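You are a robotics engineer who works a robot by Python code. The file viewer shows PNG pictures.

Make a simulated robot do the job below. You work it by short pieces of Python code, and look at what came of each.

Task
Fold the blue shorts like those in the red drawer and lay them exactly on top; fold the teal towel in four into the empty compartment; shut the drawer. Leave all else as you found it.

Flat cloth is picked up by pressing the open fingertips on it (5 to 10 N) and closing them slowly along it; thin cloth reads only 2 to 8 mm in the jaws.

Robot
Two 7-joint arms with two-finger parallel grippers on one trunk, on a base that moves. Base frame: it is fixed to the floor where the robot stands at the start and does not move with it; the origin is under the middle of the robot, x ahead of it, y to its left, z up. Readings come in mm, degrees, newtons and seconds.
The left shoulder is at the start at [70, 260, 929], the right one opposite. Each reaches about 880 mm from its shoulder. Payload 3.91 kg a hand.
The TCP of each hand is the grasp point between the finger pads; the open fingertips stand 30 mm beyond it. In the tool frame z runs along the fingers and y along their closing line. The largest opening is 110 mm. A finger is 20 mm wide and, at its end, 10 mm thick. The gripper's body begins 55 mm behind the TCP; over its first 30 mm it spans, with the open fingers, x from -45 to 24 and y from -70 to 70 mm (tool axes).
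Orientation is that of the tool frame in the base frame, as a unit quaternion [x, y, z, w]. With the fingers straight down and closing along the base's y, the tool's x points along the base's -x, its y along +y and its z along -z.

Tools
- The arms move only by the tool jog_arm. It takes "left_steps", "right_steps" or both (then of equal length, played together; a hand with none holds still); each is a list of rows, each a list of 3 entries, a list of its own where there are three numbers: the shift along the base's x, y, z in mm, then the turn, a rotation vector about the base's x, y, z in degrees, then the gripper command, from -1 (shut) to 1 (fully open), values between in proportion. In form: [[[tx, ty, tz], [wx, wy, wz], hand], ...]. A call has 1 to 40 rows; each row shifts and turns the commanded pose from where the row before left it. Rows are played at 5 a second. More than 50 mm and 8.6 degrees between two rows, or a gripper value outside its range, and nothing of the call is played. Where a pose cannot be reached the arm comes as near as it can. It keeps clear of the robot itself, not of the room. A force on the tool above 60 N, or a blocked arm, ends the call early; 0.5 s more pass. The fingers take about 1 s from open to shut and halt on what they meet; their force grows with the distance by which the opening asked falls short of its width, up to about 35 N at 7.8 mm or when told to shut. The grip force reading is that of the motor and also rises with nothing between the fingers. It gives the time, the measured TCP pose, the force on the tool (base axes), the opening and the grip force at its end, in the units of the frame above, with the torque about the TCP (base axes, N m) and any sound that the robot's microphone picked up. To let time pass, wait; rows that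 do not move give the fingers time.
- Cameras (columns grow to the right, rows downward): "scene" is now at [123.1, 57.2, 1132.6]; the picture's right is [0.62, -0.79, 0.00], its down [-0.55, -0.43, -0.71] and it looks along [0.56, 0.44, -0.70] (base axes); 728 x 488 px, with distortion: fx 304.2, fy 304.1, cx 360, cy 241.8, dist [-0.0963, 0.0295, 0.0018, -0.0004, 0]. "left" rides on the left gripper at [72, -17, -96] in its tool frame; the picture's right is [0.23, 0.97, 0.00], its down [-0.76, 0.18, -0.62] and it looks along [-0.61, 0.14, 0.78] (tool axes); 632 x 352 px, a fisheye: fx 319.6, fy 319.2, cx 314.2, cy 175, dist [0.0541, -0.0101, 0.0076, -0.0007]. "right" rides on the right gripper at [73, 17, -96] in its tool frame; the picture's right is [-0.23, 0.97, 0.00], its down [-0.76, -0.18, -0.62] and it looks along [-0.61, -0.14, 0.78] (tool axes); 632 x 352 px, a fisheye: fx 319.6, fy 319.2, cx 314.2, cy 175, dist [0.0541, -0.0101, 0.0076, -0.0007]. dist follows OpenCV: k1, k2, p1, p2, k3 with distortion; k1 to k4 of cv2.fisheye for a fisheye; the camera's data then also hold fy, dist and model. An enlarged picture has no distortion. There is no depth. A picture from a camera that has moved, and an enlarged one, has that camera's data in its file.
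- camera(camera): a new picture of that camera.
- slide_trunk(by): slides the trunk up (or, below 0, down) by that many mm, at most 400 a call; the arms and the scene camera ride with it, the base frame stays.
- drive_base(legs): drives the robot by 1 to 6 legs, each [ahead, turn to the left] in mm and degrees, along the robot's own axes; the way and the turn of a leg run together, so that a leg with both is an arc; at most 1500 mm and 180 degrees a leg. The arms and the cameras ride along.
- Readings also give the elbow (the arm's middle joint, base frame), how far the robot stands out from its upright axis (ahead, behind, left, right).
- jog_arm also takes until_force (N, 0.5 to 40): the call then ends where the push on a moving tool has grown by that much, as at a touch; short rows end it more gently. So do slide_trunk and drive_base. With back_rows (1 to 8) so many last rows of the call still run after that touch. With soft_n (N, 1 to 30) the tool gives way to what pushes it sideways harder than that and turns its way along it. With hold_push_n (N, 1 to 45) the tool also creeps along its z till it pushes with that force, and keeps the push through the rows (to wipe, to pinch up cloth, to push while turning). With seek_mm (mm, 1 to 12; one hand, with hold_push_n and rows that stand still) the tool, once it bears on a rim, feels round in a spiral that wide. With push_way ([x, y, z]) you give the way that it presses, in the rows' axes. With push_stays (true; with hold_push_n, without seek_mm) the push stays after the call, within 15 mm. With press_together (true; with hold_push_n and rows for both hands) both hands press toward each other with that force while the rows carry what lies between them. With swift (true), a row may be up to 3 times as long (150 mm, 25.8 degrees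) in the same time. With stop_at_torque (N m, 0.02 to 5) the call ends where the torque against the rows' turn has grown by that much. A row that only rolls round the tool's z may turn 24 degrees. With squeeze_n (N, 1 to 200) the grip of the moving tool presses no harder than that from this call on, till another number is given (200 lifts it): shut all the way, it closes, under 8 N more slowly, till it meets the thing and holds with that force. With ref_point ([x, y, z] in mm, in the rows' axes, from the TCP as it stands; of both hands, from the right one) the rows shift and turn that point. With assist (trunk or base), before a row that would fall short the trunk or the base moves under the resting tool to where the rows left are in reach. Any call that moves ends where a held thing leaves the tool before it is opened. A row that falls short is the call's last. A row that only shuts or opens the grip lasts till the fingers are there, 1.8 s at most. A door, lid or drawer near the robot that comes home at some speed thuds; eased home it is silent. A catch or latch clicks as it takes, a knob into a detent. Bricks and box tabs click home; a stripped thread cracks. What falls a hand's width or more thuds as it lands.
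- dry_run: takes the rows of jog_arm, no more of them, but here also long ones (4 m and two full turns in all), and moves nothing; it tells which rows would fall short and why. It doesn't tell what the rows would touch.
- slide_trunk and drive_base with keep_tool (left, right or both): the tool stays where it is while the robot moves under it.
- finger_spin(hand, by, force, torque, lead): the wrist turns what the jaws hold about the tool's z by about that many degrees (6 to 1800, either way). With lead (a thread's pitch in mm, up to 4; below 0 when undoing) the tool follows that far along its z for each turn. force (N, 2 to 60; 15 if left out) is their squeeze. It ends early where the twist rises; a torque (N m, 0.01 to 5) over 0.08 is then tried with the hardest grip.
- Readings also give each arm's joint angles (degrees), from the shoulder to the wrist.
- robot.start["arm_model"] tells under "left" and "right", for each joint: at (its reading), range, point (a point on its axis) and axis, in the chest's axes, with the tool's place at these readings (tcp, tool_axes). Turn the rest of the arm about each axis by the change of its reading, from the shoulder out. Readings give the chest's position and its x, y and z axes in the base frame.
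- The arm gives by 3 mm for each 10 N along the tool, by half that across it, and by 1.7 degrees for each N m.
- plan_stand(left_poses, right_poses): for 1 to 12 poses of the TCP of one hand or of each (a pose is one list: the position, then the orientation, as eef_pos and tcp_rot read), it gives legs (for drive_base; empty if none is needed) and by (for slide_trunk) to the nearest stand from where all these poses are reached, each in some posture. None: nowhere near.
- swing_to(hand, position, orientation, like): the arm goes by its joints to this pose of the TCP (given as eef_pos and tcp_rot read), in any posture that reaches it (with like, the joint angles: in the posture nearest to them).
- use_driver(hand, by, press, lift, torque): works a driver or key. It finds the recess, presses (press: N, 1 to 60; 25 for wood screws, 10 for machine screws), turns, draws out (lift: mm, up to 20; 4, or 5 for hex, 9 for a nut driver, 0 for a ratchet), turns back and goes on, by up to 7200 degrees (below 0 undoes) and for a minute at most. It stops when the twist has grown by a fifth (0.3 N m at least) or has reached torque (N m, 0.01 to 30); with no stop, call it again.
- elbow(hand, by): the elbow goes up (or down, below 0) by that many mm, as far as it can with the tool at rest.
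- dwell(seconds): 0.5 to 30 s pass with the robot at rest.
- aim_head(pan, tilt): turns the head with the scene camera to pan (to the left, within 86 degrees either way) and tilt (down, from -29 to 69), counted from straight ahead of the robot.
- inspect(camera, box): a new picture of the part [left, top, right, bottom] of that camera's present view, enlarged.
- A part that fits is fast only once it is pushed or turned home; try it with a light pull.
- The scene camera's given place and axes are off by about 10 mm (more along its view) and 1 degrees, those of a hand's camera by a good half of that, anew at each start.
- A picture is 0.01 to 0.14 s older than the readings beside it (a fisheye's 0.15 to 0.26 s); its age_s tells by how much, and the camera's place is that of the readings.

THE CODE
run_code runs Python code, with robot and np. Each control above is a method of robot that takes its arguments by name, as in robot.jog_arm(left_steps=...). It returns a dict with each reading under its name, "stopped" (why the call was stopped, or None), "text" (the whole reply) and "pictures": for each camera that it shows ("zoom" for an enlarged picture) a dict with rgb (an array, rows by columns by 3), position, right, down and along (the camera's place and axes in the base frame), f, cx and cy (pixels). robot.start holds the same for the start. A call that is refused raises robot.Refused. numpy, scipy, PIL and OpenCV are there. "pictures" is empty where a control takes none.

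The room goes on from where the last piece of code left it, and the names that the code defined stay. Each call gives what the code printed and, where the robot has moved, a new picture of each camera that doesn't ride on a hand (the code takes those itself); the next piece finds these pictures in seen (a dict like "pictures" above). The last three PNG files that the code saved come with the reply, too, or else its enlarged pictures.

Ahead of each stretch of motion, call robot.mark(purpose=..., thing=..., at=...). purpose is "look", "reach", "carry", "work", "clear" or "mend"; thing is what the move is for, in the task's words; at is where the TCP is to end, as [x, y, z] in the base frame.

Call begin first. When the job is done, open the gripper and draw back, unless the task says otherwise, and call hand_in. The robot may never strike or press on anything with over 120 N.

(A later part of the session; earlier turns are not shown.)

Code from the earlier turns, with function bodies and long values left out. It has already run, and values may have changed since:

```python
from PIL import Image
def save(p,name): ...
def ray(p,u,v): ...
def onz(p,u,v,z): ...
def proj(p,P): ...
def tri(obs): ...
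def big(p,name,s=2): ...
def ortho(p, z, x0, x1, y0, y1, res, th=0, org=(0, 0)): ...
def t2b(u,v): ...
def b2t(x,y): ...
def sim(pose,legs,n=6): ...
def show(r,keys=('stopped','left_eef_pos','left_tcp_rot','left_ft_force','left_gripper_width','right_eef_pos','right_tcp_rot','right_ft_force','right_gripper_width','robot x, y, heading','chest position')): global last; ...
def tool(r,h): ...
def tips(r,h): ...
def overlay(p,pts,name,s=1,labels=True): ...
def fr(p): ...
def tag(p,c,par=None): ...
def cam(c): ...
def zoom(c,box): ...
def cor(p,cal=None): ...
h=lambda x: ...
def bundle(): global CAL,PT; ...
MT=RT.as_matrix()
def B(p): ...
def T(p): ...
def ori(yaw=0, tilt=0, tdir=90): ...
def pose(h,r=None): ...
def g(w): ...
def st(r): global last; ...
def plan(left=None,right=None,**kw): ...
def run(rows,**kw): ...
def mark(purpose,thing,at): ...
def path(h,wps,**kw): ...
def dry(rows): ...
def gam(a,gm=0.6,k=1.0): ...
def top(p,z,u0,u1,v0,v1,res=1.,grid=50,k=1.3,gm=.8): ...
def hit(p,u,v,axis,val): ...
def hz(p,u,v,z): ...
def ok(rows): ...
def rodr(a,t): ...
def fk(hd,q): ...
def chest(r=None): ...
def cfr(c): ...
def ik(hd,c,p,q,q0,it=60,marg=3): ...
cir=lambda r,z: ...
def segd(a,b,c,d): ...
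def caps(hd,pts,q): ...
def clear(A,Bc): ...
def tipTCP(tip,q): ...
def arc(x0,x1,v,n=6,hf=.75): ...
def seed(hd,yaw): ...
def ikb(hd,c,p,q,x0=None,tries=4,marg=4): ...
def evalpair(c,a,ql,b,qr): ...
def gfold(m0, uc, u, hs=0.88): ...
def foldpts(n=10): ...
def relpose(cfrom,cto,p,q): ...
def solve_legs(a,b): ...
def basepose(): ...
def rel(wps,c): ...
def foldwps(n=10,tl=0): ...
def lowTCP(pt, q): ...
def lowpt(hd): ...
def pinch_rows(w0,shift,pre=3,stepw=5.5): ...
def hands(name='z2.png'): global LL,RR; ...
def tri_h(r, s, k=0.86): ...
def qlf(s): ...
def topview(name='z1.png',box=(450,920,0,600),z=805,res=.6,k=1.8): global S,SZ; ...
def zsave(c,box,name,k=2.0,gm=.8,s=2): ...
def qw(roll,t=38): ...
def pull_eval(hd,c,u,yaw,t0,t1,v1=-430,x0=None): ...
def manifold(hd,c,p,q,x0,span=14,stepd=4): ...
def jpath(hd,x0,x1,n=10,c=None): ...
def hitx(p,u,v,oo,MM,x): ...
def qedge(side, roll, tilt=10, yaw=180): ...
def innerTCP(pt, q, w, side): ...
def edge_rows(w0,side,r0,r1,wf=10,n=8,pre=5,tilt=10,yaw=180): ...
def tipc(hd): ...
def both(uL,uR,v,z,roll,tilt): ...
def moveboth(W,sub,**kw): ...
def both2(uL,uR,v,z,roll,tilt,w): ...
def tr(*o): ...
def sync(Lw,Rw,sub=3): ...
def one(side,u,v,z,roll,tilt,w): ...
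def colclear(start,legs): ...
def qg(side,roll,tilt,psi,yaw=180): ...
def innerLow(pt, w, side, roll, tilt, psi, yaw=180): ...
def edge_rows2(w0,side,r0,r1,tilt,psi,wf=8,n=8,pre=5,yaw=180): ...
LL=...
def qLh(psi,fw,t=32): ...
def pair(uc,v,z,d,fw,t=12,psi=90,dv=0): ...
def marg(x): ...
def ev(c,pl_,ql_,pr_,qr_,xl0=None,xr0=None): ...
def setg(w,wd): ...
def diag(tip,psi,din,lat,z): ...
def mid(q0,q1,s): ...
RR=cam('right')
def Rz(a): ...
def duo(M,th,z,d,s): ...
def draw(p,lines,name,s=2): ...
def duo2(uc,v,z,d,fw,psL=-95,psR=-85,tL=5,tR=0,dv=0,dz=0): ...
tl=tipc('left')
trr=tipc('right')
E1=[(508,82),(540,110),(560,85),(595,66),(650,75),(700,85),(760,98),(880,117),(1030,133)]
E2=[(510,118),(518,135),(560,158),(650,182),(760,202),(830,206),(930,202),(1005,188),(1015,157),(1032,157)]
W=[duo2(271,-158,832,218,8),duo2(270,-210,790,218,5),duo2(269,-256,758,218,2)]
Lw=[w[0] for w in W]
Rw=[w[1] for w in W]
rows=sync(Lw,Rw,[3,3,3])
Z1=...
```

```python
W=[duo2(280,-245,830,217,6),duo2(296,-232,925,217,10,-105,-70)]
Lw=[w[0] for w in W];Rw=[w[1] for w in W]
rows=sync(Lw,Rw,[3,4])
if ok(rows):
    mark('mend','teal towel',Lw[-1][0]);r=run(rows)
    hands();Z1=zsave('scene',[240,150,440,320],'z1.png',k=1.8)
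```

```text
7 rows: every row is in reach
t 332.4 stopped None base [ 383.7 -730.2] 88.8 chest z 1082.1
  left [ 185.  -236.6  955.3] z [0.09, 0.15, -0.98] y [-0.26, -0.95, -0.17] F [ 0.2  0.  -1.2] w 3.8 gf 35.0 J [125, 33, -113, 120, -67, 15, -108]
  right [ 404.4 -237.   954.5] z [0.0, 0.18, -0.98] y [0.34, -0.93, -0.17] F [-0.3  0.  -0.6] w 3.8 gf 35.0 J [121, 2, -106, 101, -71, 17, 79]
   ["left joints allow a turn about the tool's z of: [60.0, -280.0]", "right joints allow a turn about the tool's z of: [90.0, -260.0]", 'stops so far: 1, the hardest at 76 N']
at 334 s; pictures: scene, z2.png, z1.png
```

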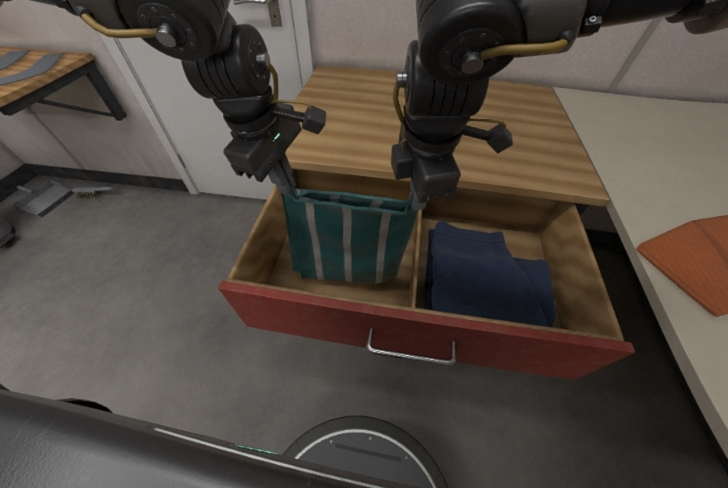

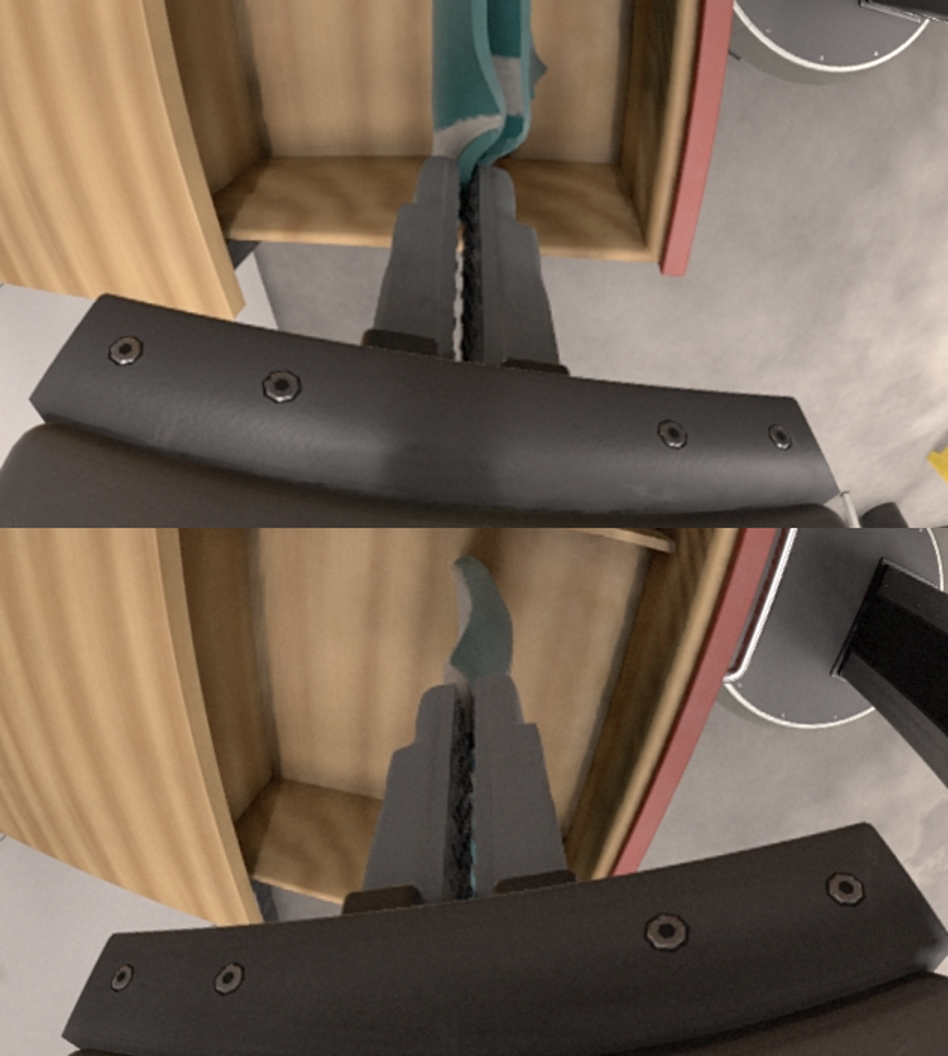

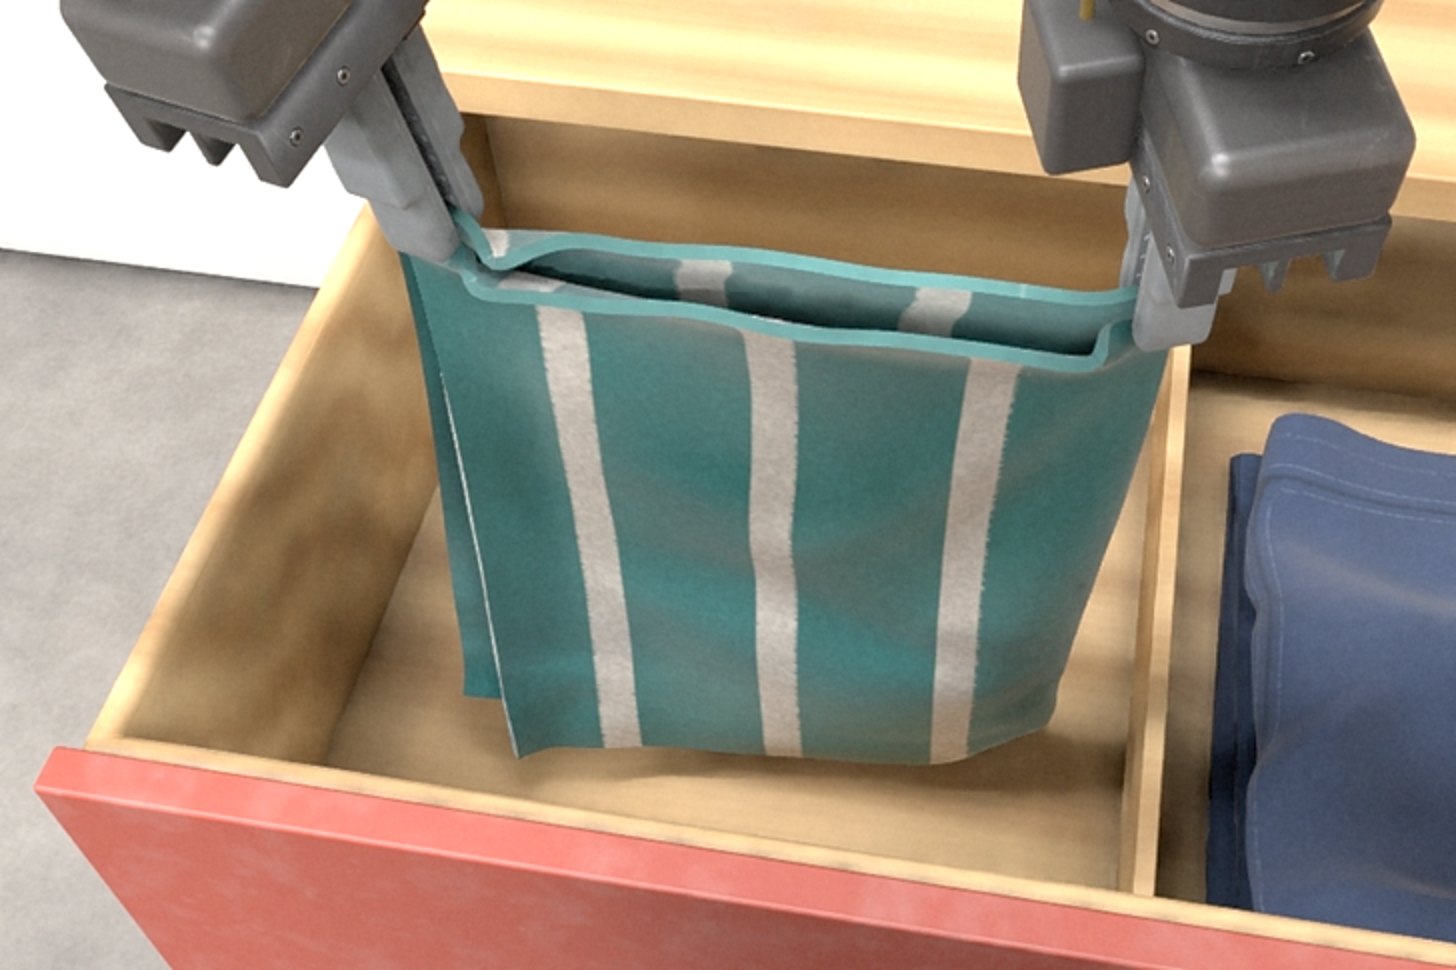

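```python
W=[duo2(296,-228,897,216,10,-105,-70),duo2(296,-172,884,216,10,-105,-68),duo2(296,-112,863,216,11,-105,-65),duo2(296,-62,830,216,12,-106,-62),duo2(296,-46,795,216,12,-106,-60),
   duo2(296,-78,762,216,10,-110,-60),duo2(297,-140,708,216,9,-116,-60),duo2(298,-182,655,215,8,-121,-60)]
psS=-125
aS=innerLow([186,-191,614],4,1,8,5,psS);bS=duo2(298,-197,624,214,8,-125,-60)[1]
Lw=[w[0] for w in W]+[(aS[0],aS[1],-1)];Rw=[w[1] for w in W]+[bS]
print(aS[0]+30*aS[1].as_matrix()[:,2],bS[0]+30*bS[1].as_matrix()[:,2])
def pts_hand(hd,p,q,w=4):
    M=q.as_matrix();P=[]
    for x in(-24,24):
        for y in(-70,70):
            for z in(-55,-110):P.append((x,y,z))
    for y in(-25,25):
        for z in(-55,-110):P.append((-46,y,z))
    for a in np.radians(np.arange(0,360,30)):
        for z in(-125,-150,-175,-200,-230):P.append((52*np.cos(a),52*np.sin(a),z))
    cy=-17 if hd=='left' else 17
    for dx in(-22,25):
        for dy in(-22,22):
            for dz in(-20,18):P.append((72+dx,cy+dy,-96+dz))
    for x in(-11,11):
        for s in(-1,1):
            P+= [(x,s*(w/2+10),30),(x,s*(w/2+16),8),(x,s*(w/2+22),-50)]
    return np.array(p)+np.array(P,float)@M.T
BOX={'leftwall':((55,-345,590),(76,60,757)),'front':((55,-345,590),(812,-329,757)),'red':((60,-363,590),(812,-343,785)),'divider':((428,-330,590),(441,53,682)),'top':((0,-1,768),(872,588,801)),'shorts':((455,-320,600),(780,-20,665))}
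def gap(hd,p,q,w=4):
    P=pts_hand(hd,p,q,w);o={}
    for k,(lo,hi) in BOX.items(): o[k]=np.min(np.linalg.norm(np.maximum(np.maximum(np.array(lo)-P,P-np.array(hi)),0),axis=1))
    k=min(o,key=o.get);return k,round(o[k])
for a,b in zip(Lw,Rw): print(gap('left',a[0],a[1]),gap('right',b[0],b[1]))
for w_,r_ in((34,8),(20,12),(9,18)): print(gap('left',*innerLow([192,-184,608],w_,1,r_,5,psS),w_))
rows=sync(Lw,Rw,[1,2,2,2,2,2,3,3,3]);ok(rows)
```

```text
[ 193.  -198.4  614.6] [ 405. -197.  624.]
('red', 149) ('red', 148)
('leftwall', 159) ('top', 178)
('top', 116) ('top', 116)
('top', 56) ('top', 56)
('top', 31) ('top', 29)
('top', 58) ('top', 60)
('leftwall', 60) ('divider', 26)
('leftwall', 52) ('divider', 4)
('leftwall', 37) ('divider', 4)
('leftwall', 34)
('leftwall', 33)
('leftwall', 28)
20 rows: every row is in reach
at 336 s; pictures: scene
```

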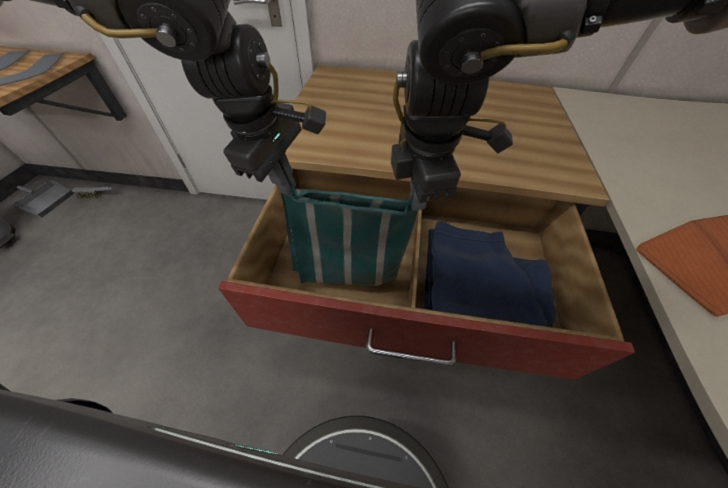

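```python
Lw=[(w[0]+[-12,0,0],w[1],w[2]) for w in Lw];Rw=[(w[0]+[-12,0,0],w[1],w[2]) for w in Rw]
rows=sync(Lw,Rw,[1,2,2,2,2,2,3,3,3])
if ok(rows):
    mark('mend','teal towel',Lw[-1][0]);r=run(rows)
    print(tipc('left'),tipc('right'))
    hands();Zl=zsave('left',[220,20,420,220],'z0.png',k=2.4);topview('z1.png',box=(60,460,-340,20),z=610,res=.4,k=2.2)
```

```text
20 rows: every row is in reach
t 340.9 stopped None base [ 383.6 -730.1] 88.8 chest z 1081.1
  left [ 176.4 -199.6  643.4] z [0.14, 0.06, -0.99] y [-0.57, -0.81, -0.14] F [-0.2  0.2 -0.6] w 4.0 gf 34.8 J [88, 28, -126, 94, -44, -4, -151]
  right [ 393.2 -200.7  654.3] z [-0.0, 0.14, -0.99] y [0.5, -0.86, -0.12] F [-0.2  0.2  0.1] w 3.8 gf 35.0 J [86, -6, -121, 76, -58, -5, 53]
   ["left joints allow a turn about the tool's z of: [30.0, -340.0]", "right joints allow a turn about the tool's z of: [130.0, -240.0]", 'stops so far: 1, the hardest at 76 N']
[ 180.8 -197.7  613.8] [ 393.1 -196.6  624.6]
at 341 s; pictures: scene, z2.png, z0.png, z1.png
```

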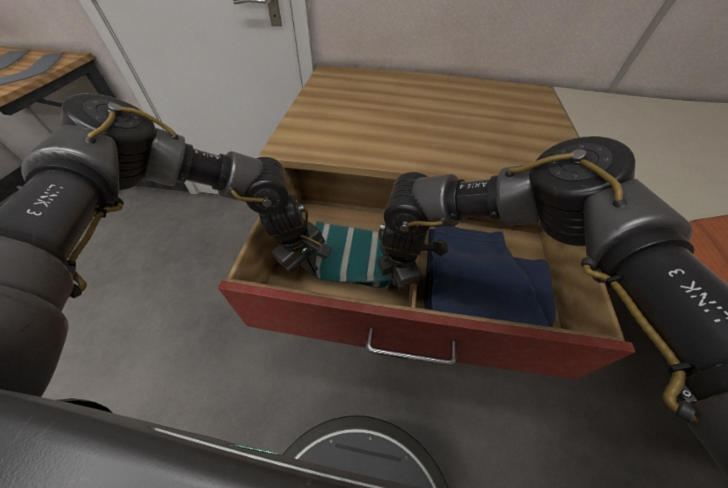

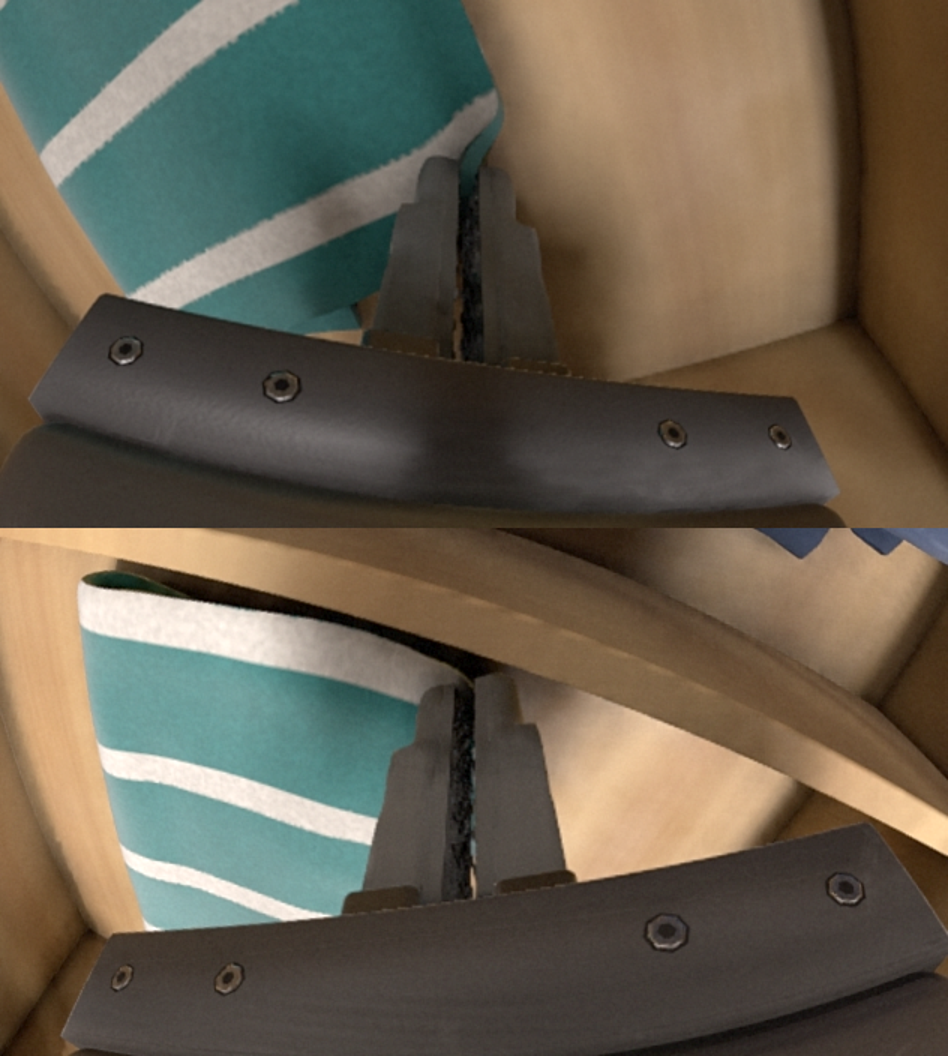

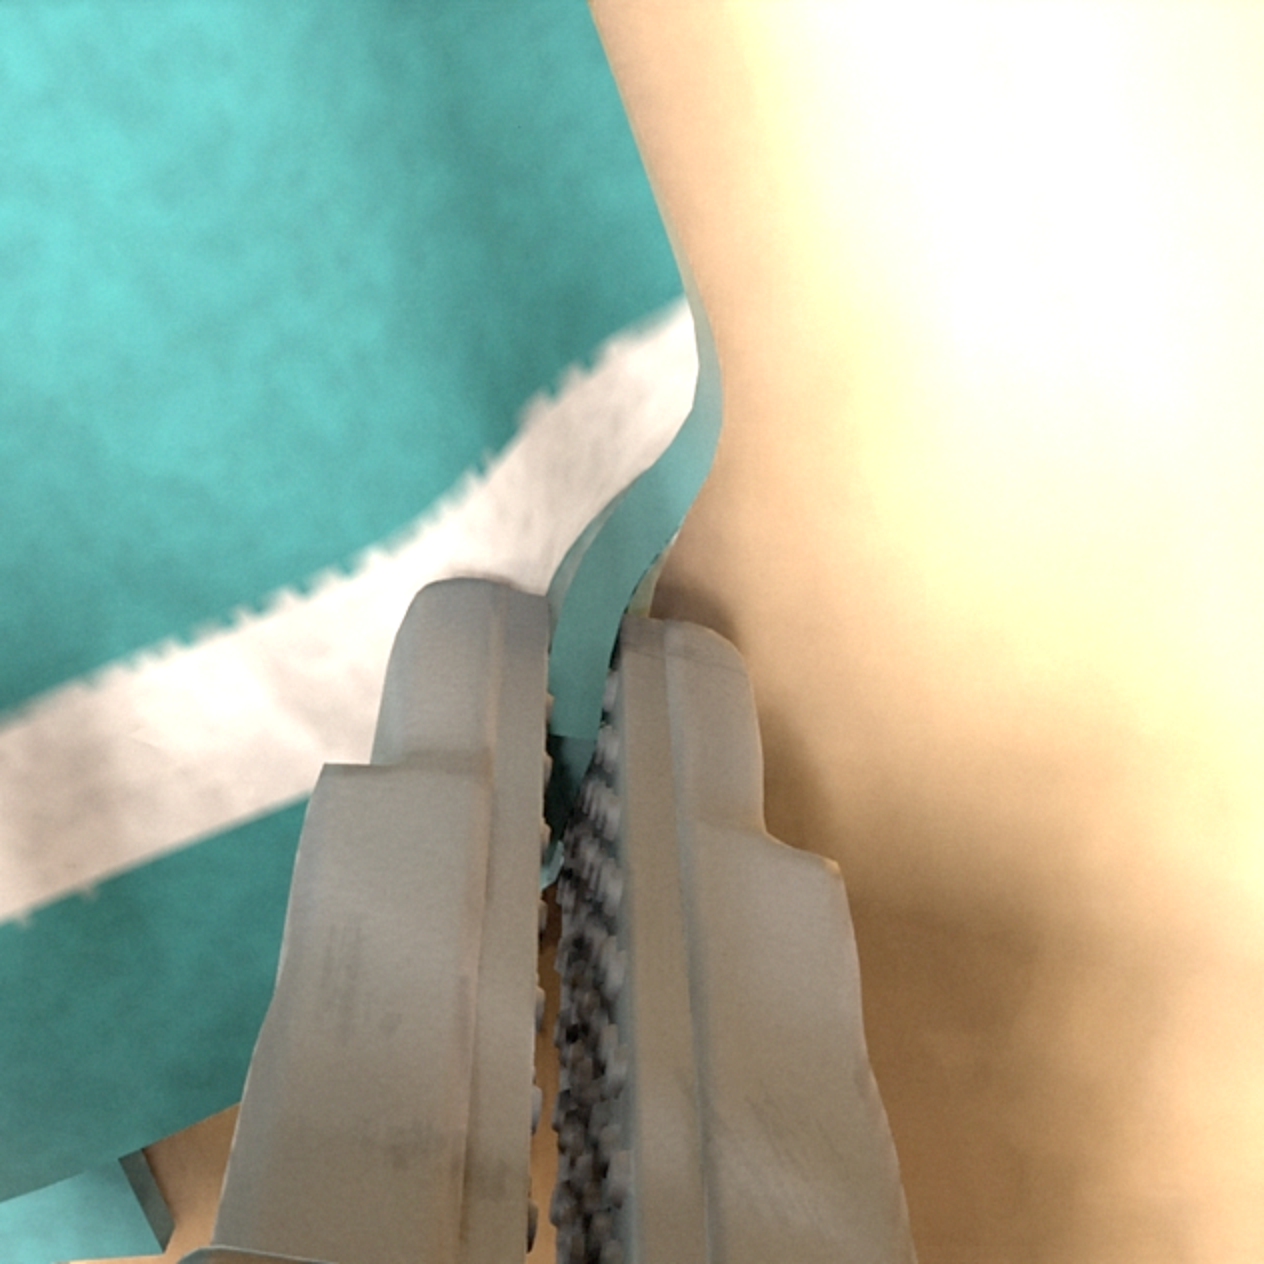

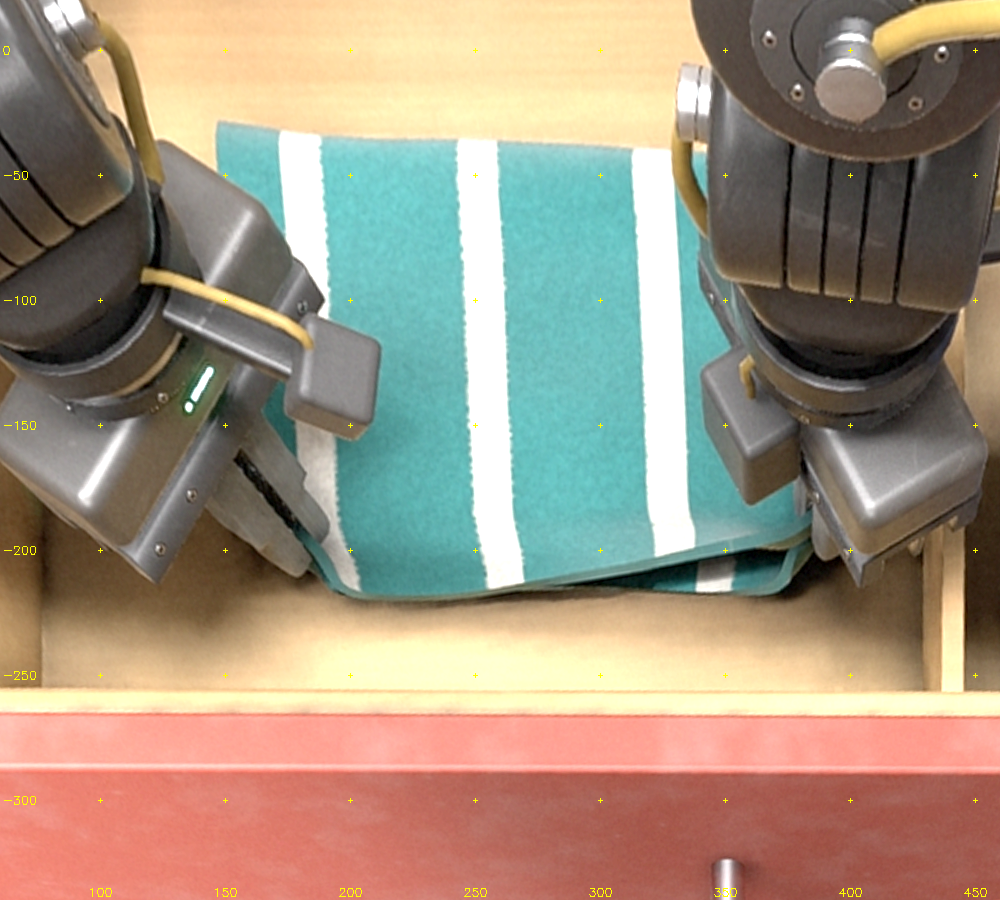

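```python
def intool(pic,x,y,hd,yy=0):
    o,d=ray(cor(pic),h(x),h(y));o=T(o);d=d@MT;p,q=pose(hd);M=q.as_matrix()
    o=M.T@(o-p);d=M.T@d;return o,d
for px in [(575,738),(548,596),(622,615),(550,885),(590,620),(690,420)]:
    o,d=intool(Zl,*px,'left')
    print(px,[np.round(o+d*(xx-o[0])/d[0],1).tolist() for xx in (10,5,0,-5,-10)])
print(hz(Zl,h(165),h(1250),608),hz(Zl,h(120),h(1160),608))
```

```text
(575, 738) [[10.0, -0.8, 10.2], [5.0, 0.2, 19.0], [0.0, 1.3, 27.8], [-5.0, 2.4, 36.5], [-10.0, 3.5, 45.3]]
(548, 596) [[10.0, -3.0, 30.0], [5.0, -2.1, 40.5], [0.0, -1.2, 50.9], [-5.0, -0.3, 61.3], [-10.0, 0.6, 71.8]]
(622, 615) [[10.0, 2.6, 29.5], [5.0, 4.0, 39.9], [0.0, 5.3, 50.3], [-5.0, 6.7, 60.7], [-10.0, 8.1, 71.0]]
(550, 885) [[10.0, -2.2, -7.1], [5.0, -1.3, 0.3], [0.0, -0.3, 7.6], [-5.0, 0.7, 14.9], [-10.0, 1.6, 22.2]]
(590, 620) [[10.0, 0.2, 27.6], [5.0, 1.3, 37.8], [0.0, 2.5, 48.0], [-5.0, 3.7, 58.3], [-10.0, 4.8, 68.5]]
(690, 420) [[10.0, 9.8, 72.6], [5.0, 11.8, 86.6], [0.0, 13.7, 100.6], [-5.0, 15.7, 114.6], [-10.0, 17.6, 128.7]]
[ 139.3 -136.5  608. ] [ 150.6 -137.8  608. ]
at 341 s; pictures: none, as the robot has not moved
```

```python
eo=np.array([np.cos(np.radians(psS)),np.sin(np.radians(psS)),0]);et=np.array([-eo[1],eo[0],0])
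ptS=np.array([174,-191,614.])
a=innerLow(ptS,12,1,8,5,psS);b=innerLow(ptS+4*et+[0,0,9],12,1,8,5,psS)
rows=sync([(a[0],a[1],g(12)),(a[0],a[1],g(12)),(b[0],b[1],g(12))],None,[1,1,2])
mark('mend','teal towel',b[0]);r=run(rows)
Zl=zsave('left',[240,40,400,200],'z0.png',k=2.2);Za=zsave('scene',[295,255,345,295],'z1.png',k=2.4)
```

```text
t 342.2 stopped None base [ 383.6 -730.1] 88.8 chest z 1081.1
  left [ 177.1 -206.3  653. ] z [0.15, 0.07, -0.99] y [-0.57, -0.81, -0.14] F [-0.4 -0.2 -1. ] w 12.0 gf 0.1 J [88, 30, -125, 96, -45, -5, -150]
  right [ 393.2 -200.6  654.3] z [-0.0, 0.14, -0.99] y [0.5, -0.86, -0.12] F [-0.2  0.3  0.1] w 3.8 gf 35.1 J [86, -6, -121, 76, -58, -5, 53]
   ["left joints allow a turn about the tool's z of: [30.0, -330.0]", 'stops so far: 1, the hardest at 76 N']
at 342 s; pictures: scene, z0.png, z1.png
```

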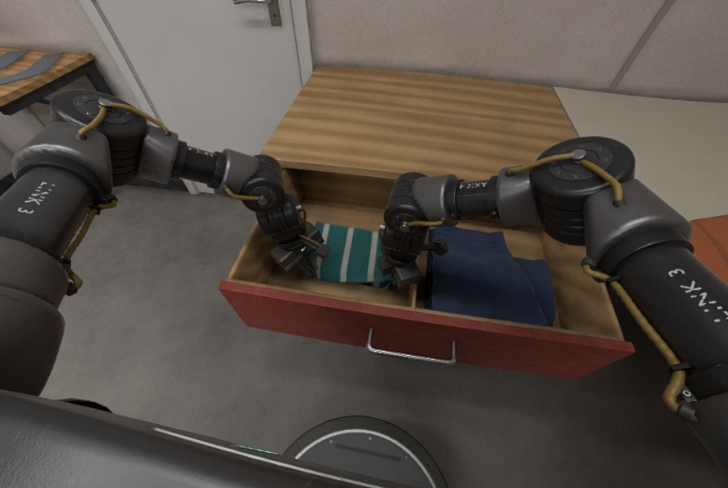

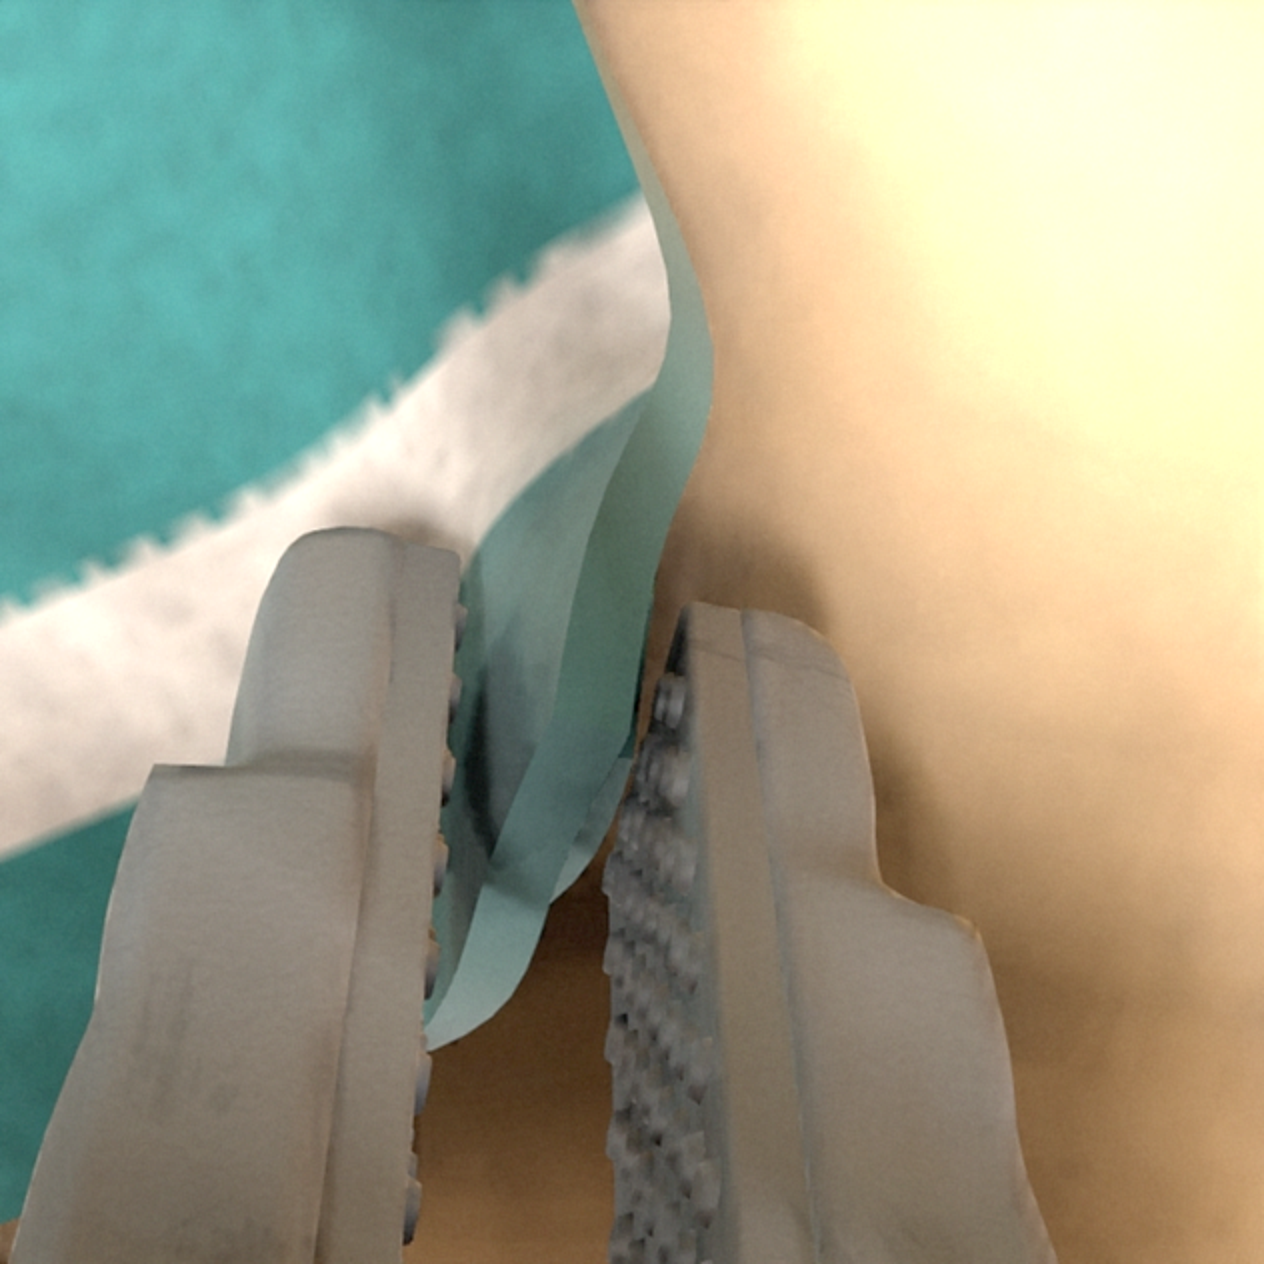

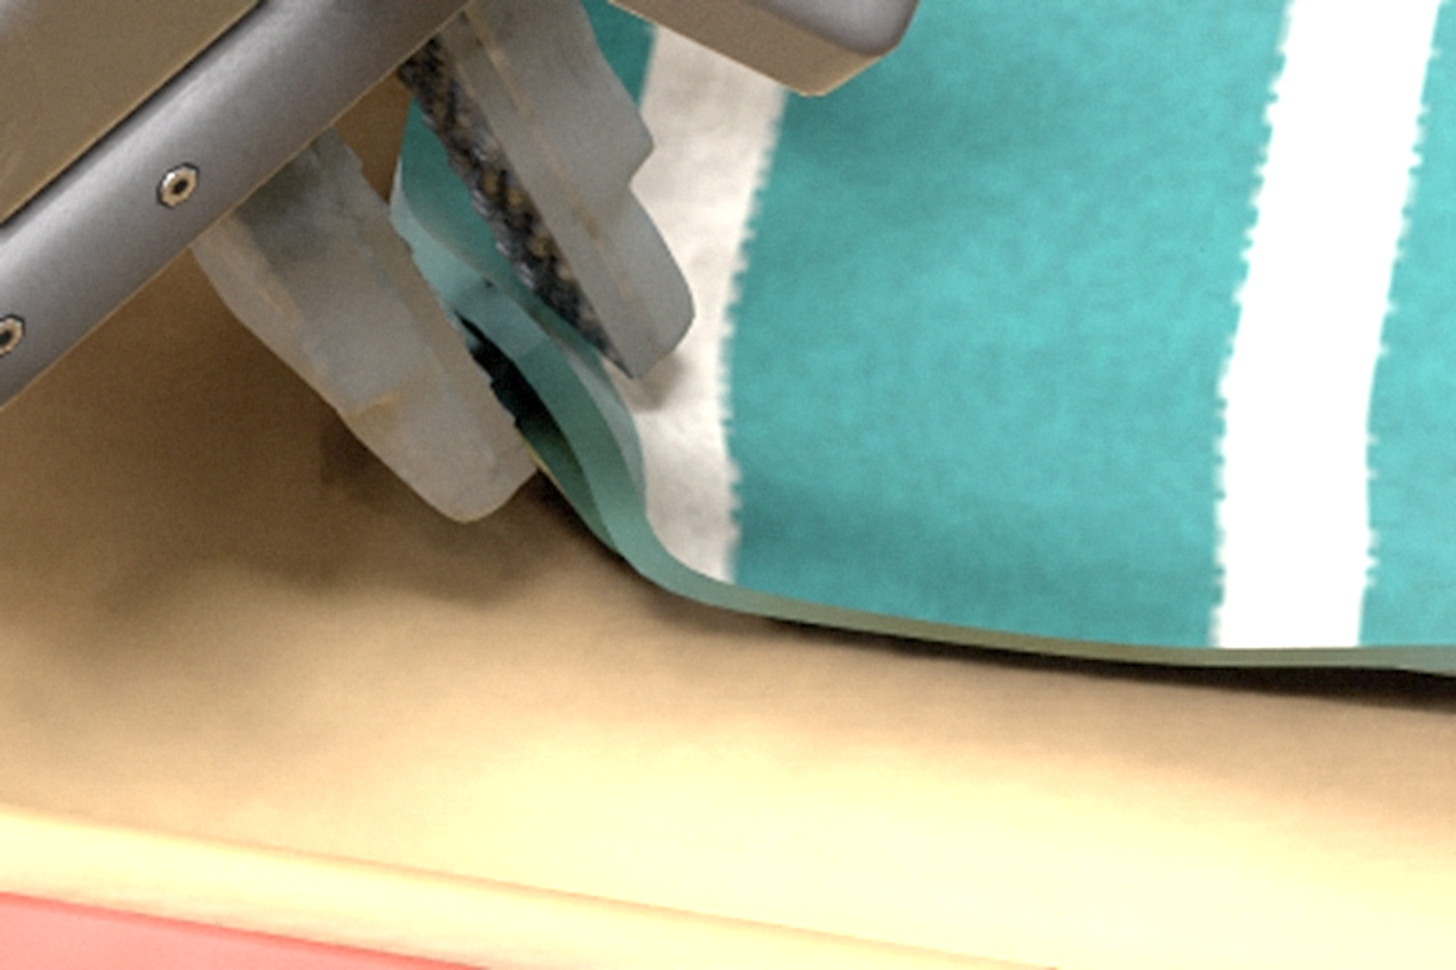

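```python
print('Ttip',tr((Zl,520,890),(Za,492,285)),'A',[np.round(hz(Zl,h(625),h(757),z)).tolist() for z in(612,617,622)])
pt2=np.array([174,-191,0.])+3*et-3*eo
a=innerLow(pt2+[0,0,622],44,1,3,5,psS);b=innerLow(pt2+[0,0,610],44,1,2,5,psS)
print(gap('left',*b,44))
rows=sync([(a[0],a[1],g(44)),(b[0],b[1],g(44))],None,[3,2])
mark('mend','teal towel',b[0]-24*eo);r=run(rows)
Zl0=zsave('left',[200,10,440,250],'z2.png',k=2.2)
d=(MT@(-eo*4.8)).tolist()
r=run({'left_steps':[[[0,0,0],[0,0,0],g(44)]]*3+[[d,[0,0,0],g(44)]]*5},hold_push_n=3,push_way=[0,0,-1])
print(lowpt('left'))
Zl=zsave('left',[200,10,440,250],'z0.png',k=2.2);Za=zsave('scene',[285,240,355,295],'z1.png',k=2.4)
```

```text
Ttip (array([ 179.1, -204.4,  639.9]), array([0.3, 0.3])) A [[174.0, -205.0, 612.0], [176.0, -207.0, 617.0], [178.0, -208.0, 622.0]]
('leftwall', 25)
t 343.7 stopped None base [ 383.6 -730.1] 88.8 chest z 1081.2
  left [ 171.1 -213.3  640.1] z [0.09, -0.02, -1.0] y [-0.57, -0.82, -0.04] F [0.4 0.1 0.2] w 43.8 gf 0.5 J [88, 26, -126, 92, -48, 0, -148]
  right [ 393.2 -200.6  654.4] z [-0.0, 0.14, -0.99] y [0.5, -0.86, -0.12] F [-0.3  0.2  0.1] w 3.8 gf 34.6 J [86, -6, -121, 76, -58, -5, 53]
   ["left joints allow a turn about the tool's z of: [30.0, -330.0]", 'stops so far: 1, the hardest at 76 N']
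t 345.7 stopped None base [ 383.6 -730.1] 88.8 chest z 1081.1
  left [ 184.4 -193.7  637.4] z [0.09, -0.02, -1.0] y [-0.57, -0.82, -0.04] F [-0.8 -1.   2.4] w 43.6 gf 0.0 J [87, 23, -126, 86, -49, 3, -150]
  right [ 393.2 -200.8  654.5] z [-0.0, 0.14, -0.99] y [0.5, -0.86, -0.12] F [-0.1  0.3  0.2] w 3.8 gf 35.6 J [86, -6, -121, 76, -58, -5, 53]
   ["left joints allow a turn about the tool's z of: [30.0, -340.0]", 'stops so far: 1, the hardest at 76 N']
[ 179.1 -188.7  606.6]
at 346 s; pictures: scene, z2.png, z0.png, z1.png
```

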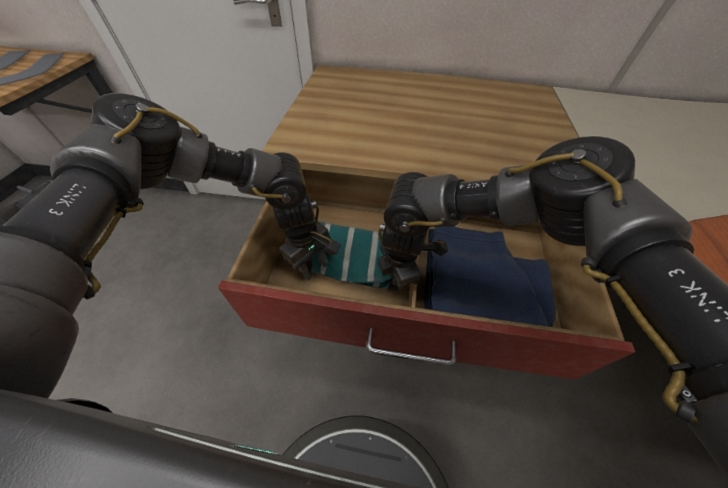

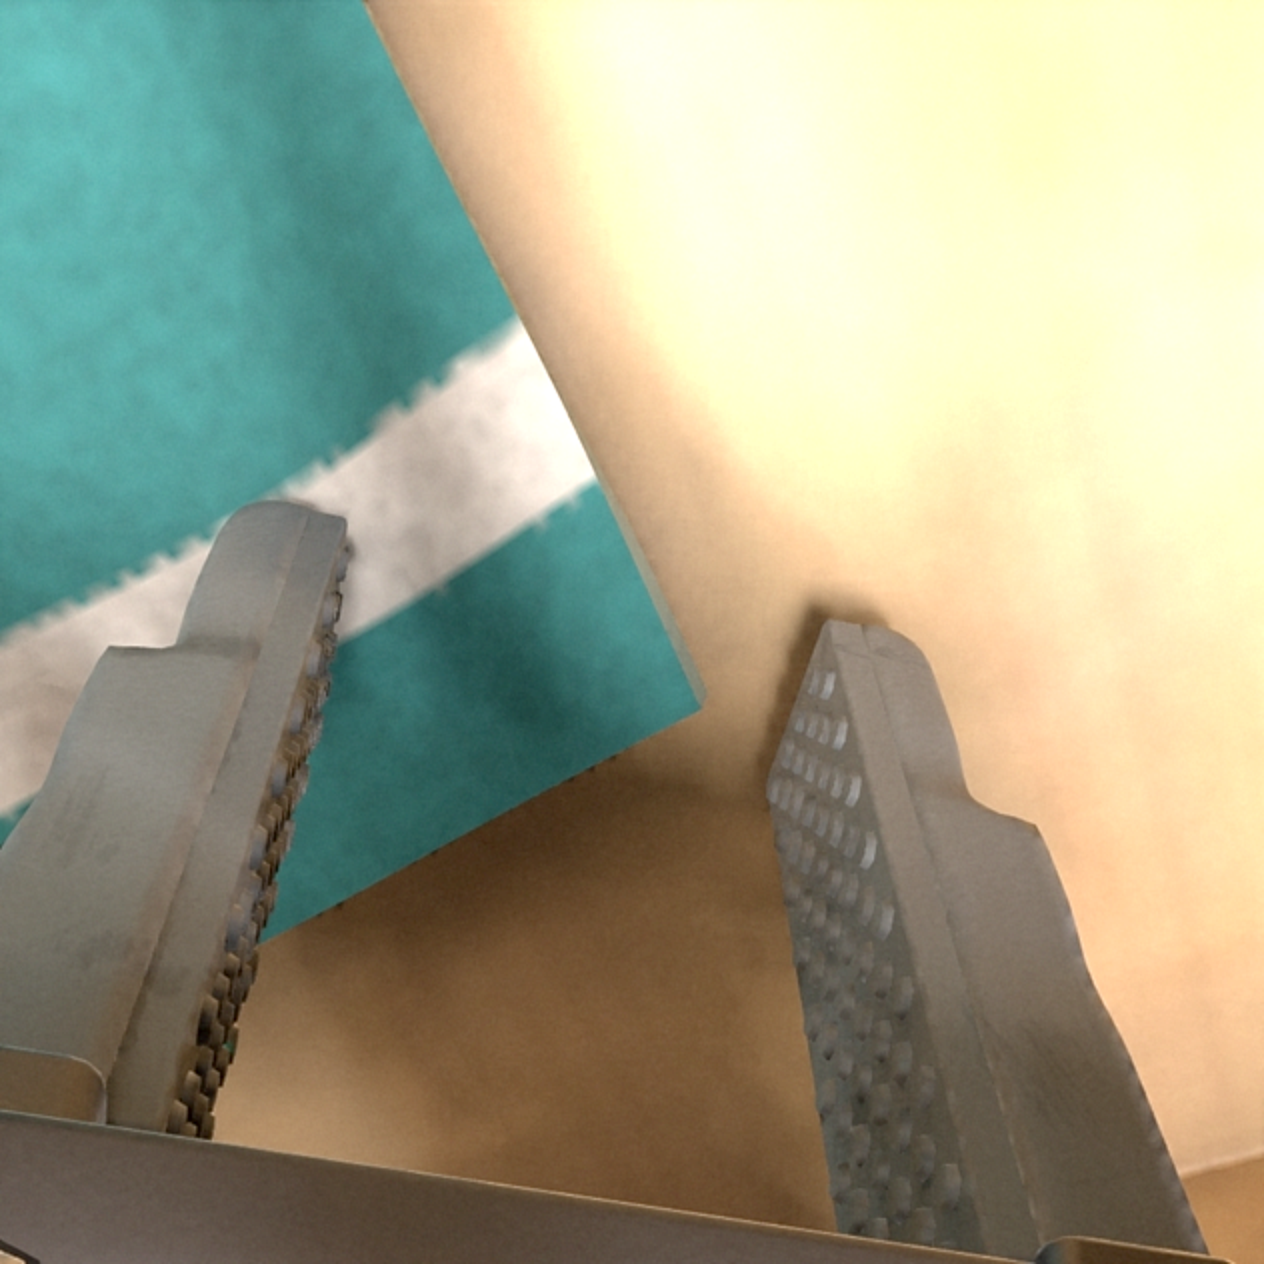

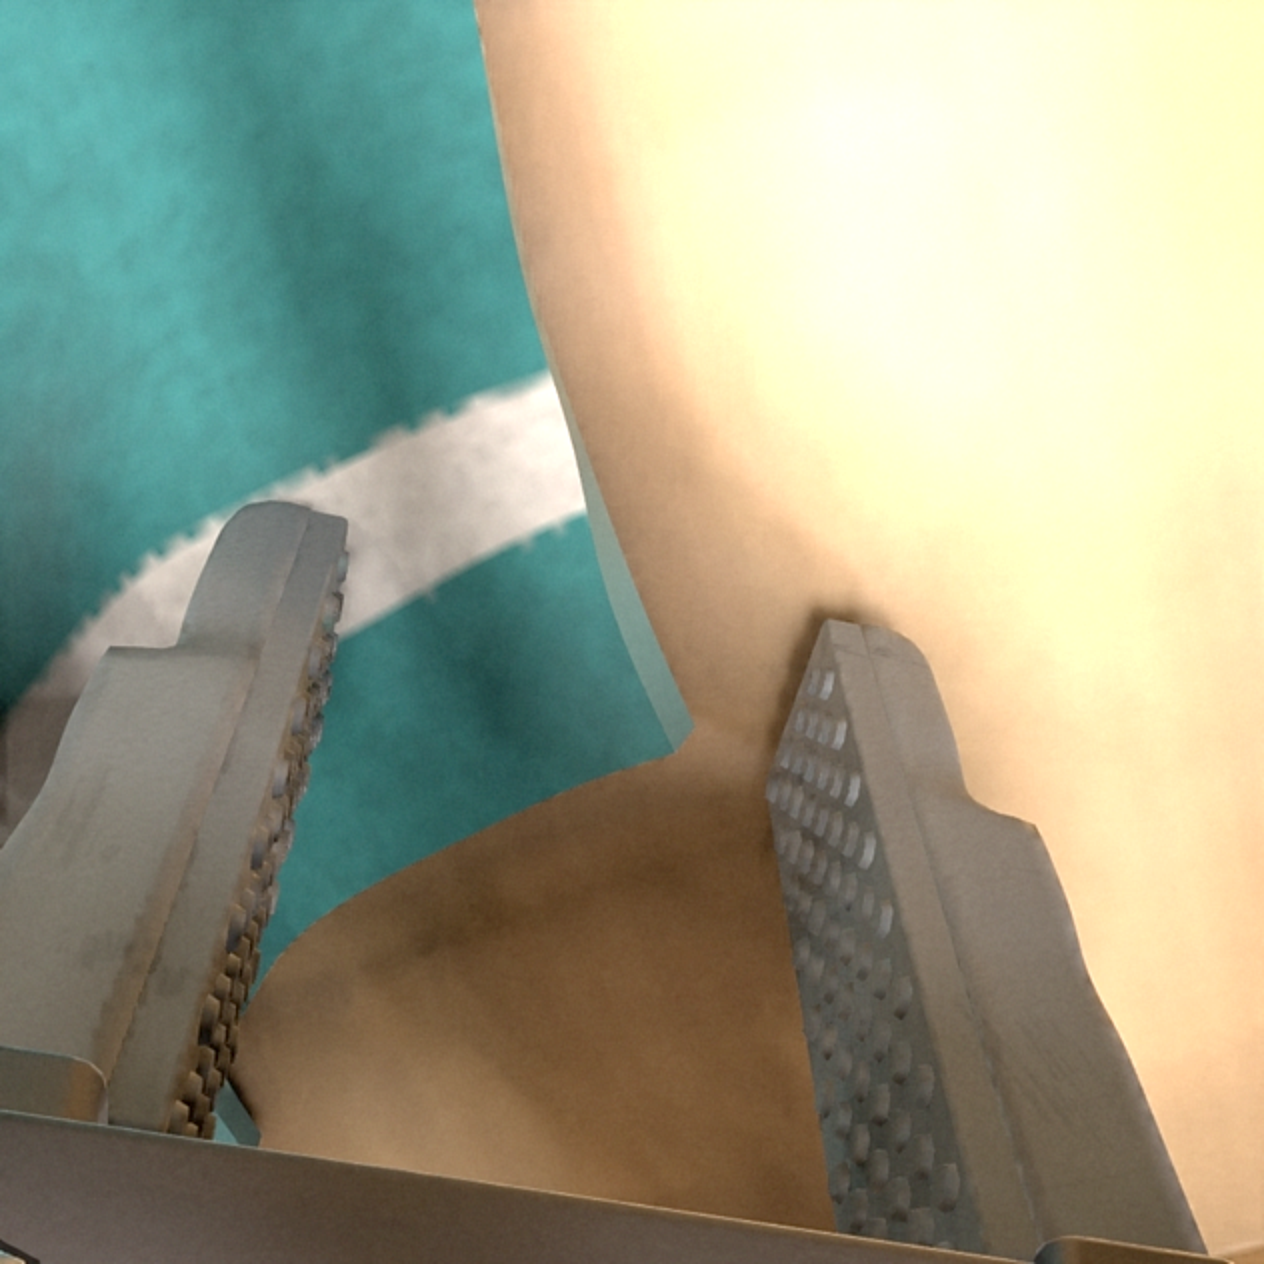

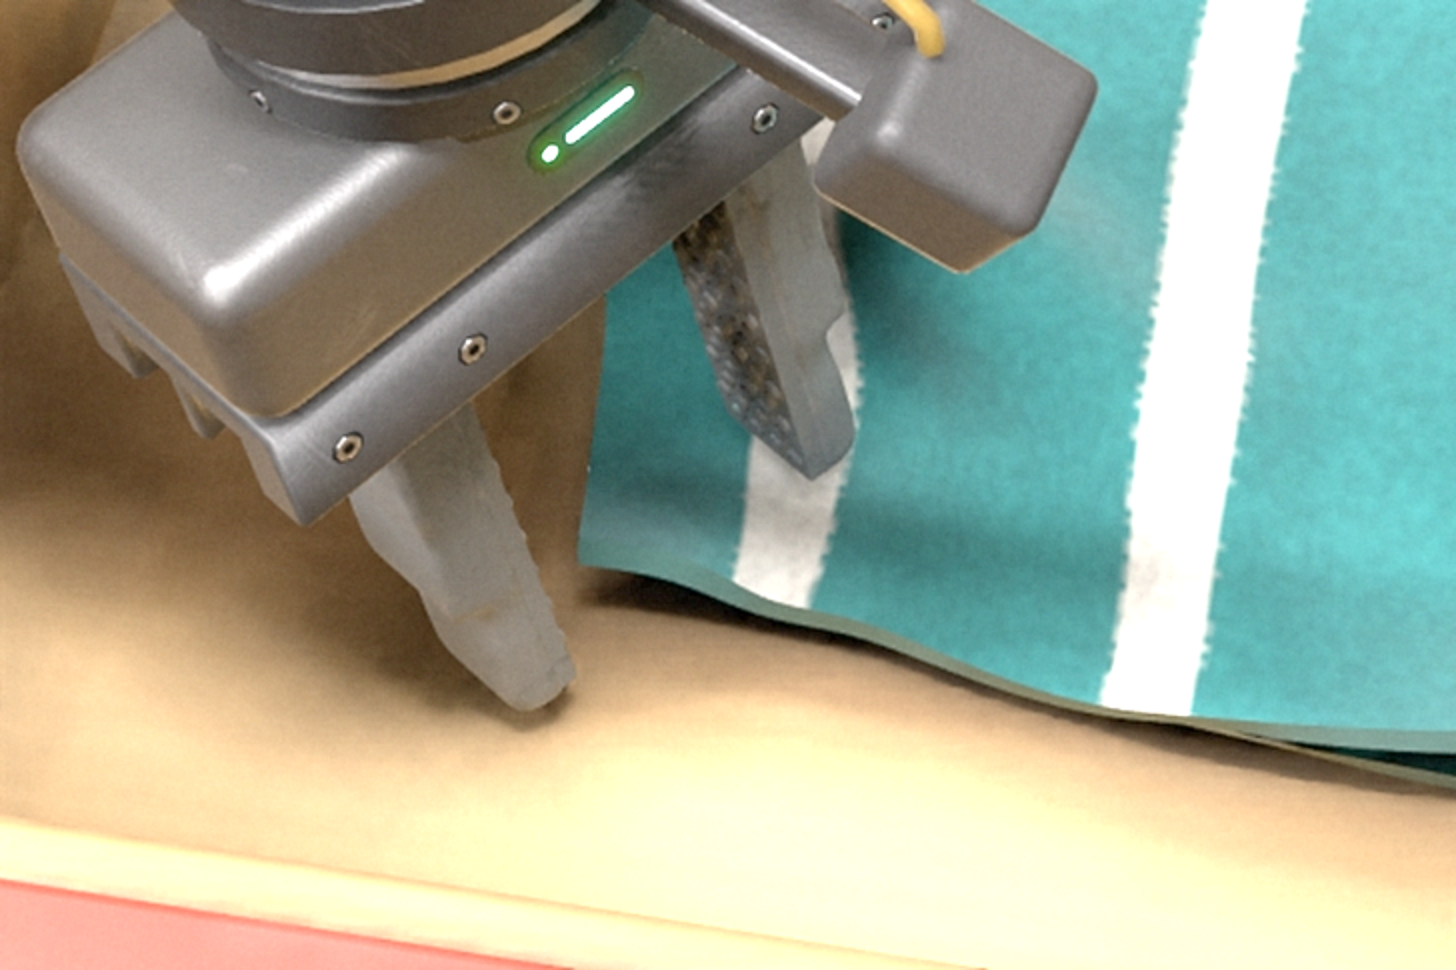

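```python
print('T tip',tr((Zl,677,752),(Za,580,555)),tr((Zl,585,514),(Za,735,580)))
p,q=pose('left');M=q.as_matrix();print('inner face centre',p+M@[0,-22,30],'outer',p+M@[0,22,30])
z=zoom('scene',[305,265,340,290]);a=(255*np.clip((z['rgb']/255.*3.5),0,1)**.6).astype(np.uint8);Image.fromarray(a).resize((1456,970),Image.BICUBIC).save('z0.png');Zs=z
RR=cam('right');print(proj(cor(RR),[B([180,-200,612])]))
```

```text
T tip (array([ 177.7, -201.4,  612.8]), array([0.4, 0.4])) (array([ 201.3, -201.7,  612. ]), array([0.2, 0.2]))
inner face centre [ 199.8 -176.3  608.3] outer [ 174.8 -212.5  606.8]
[[252.6 317.7]]
at 346 s; pictures: z0.png
```

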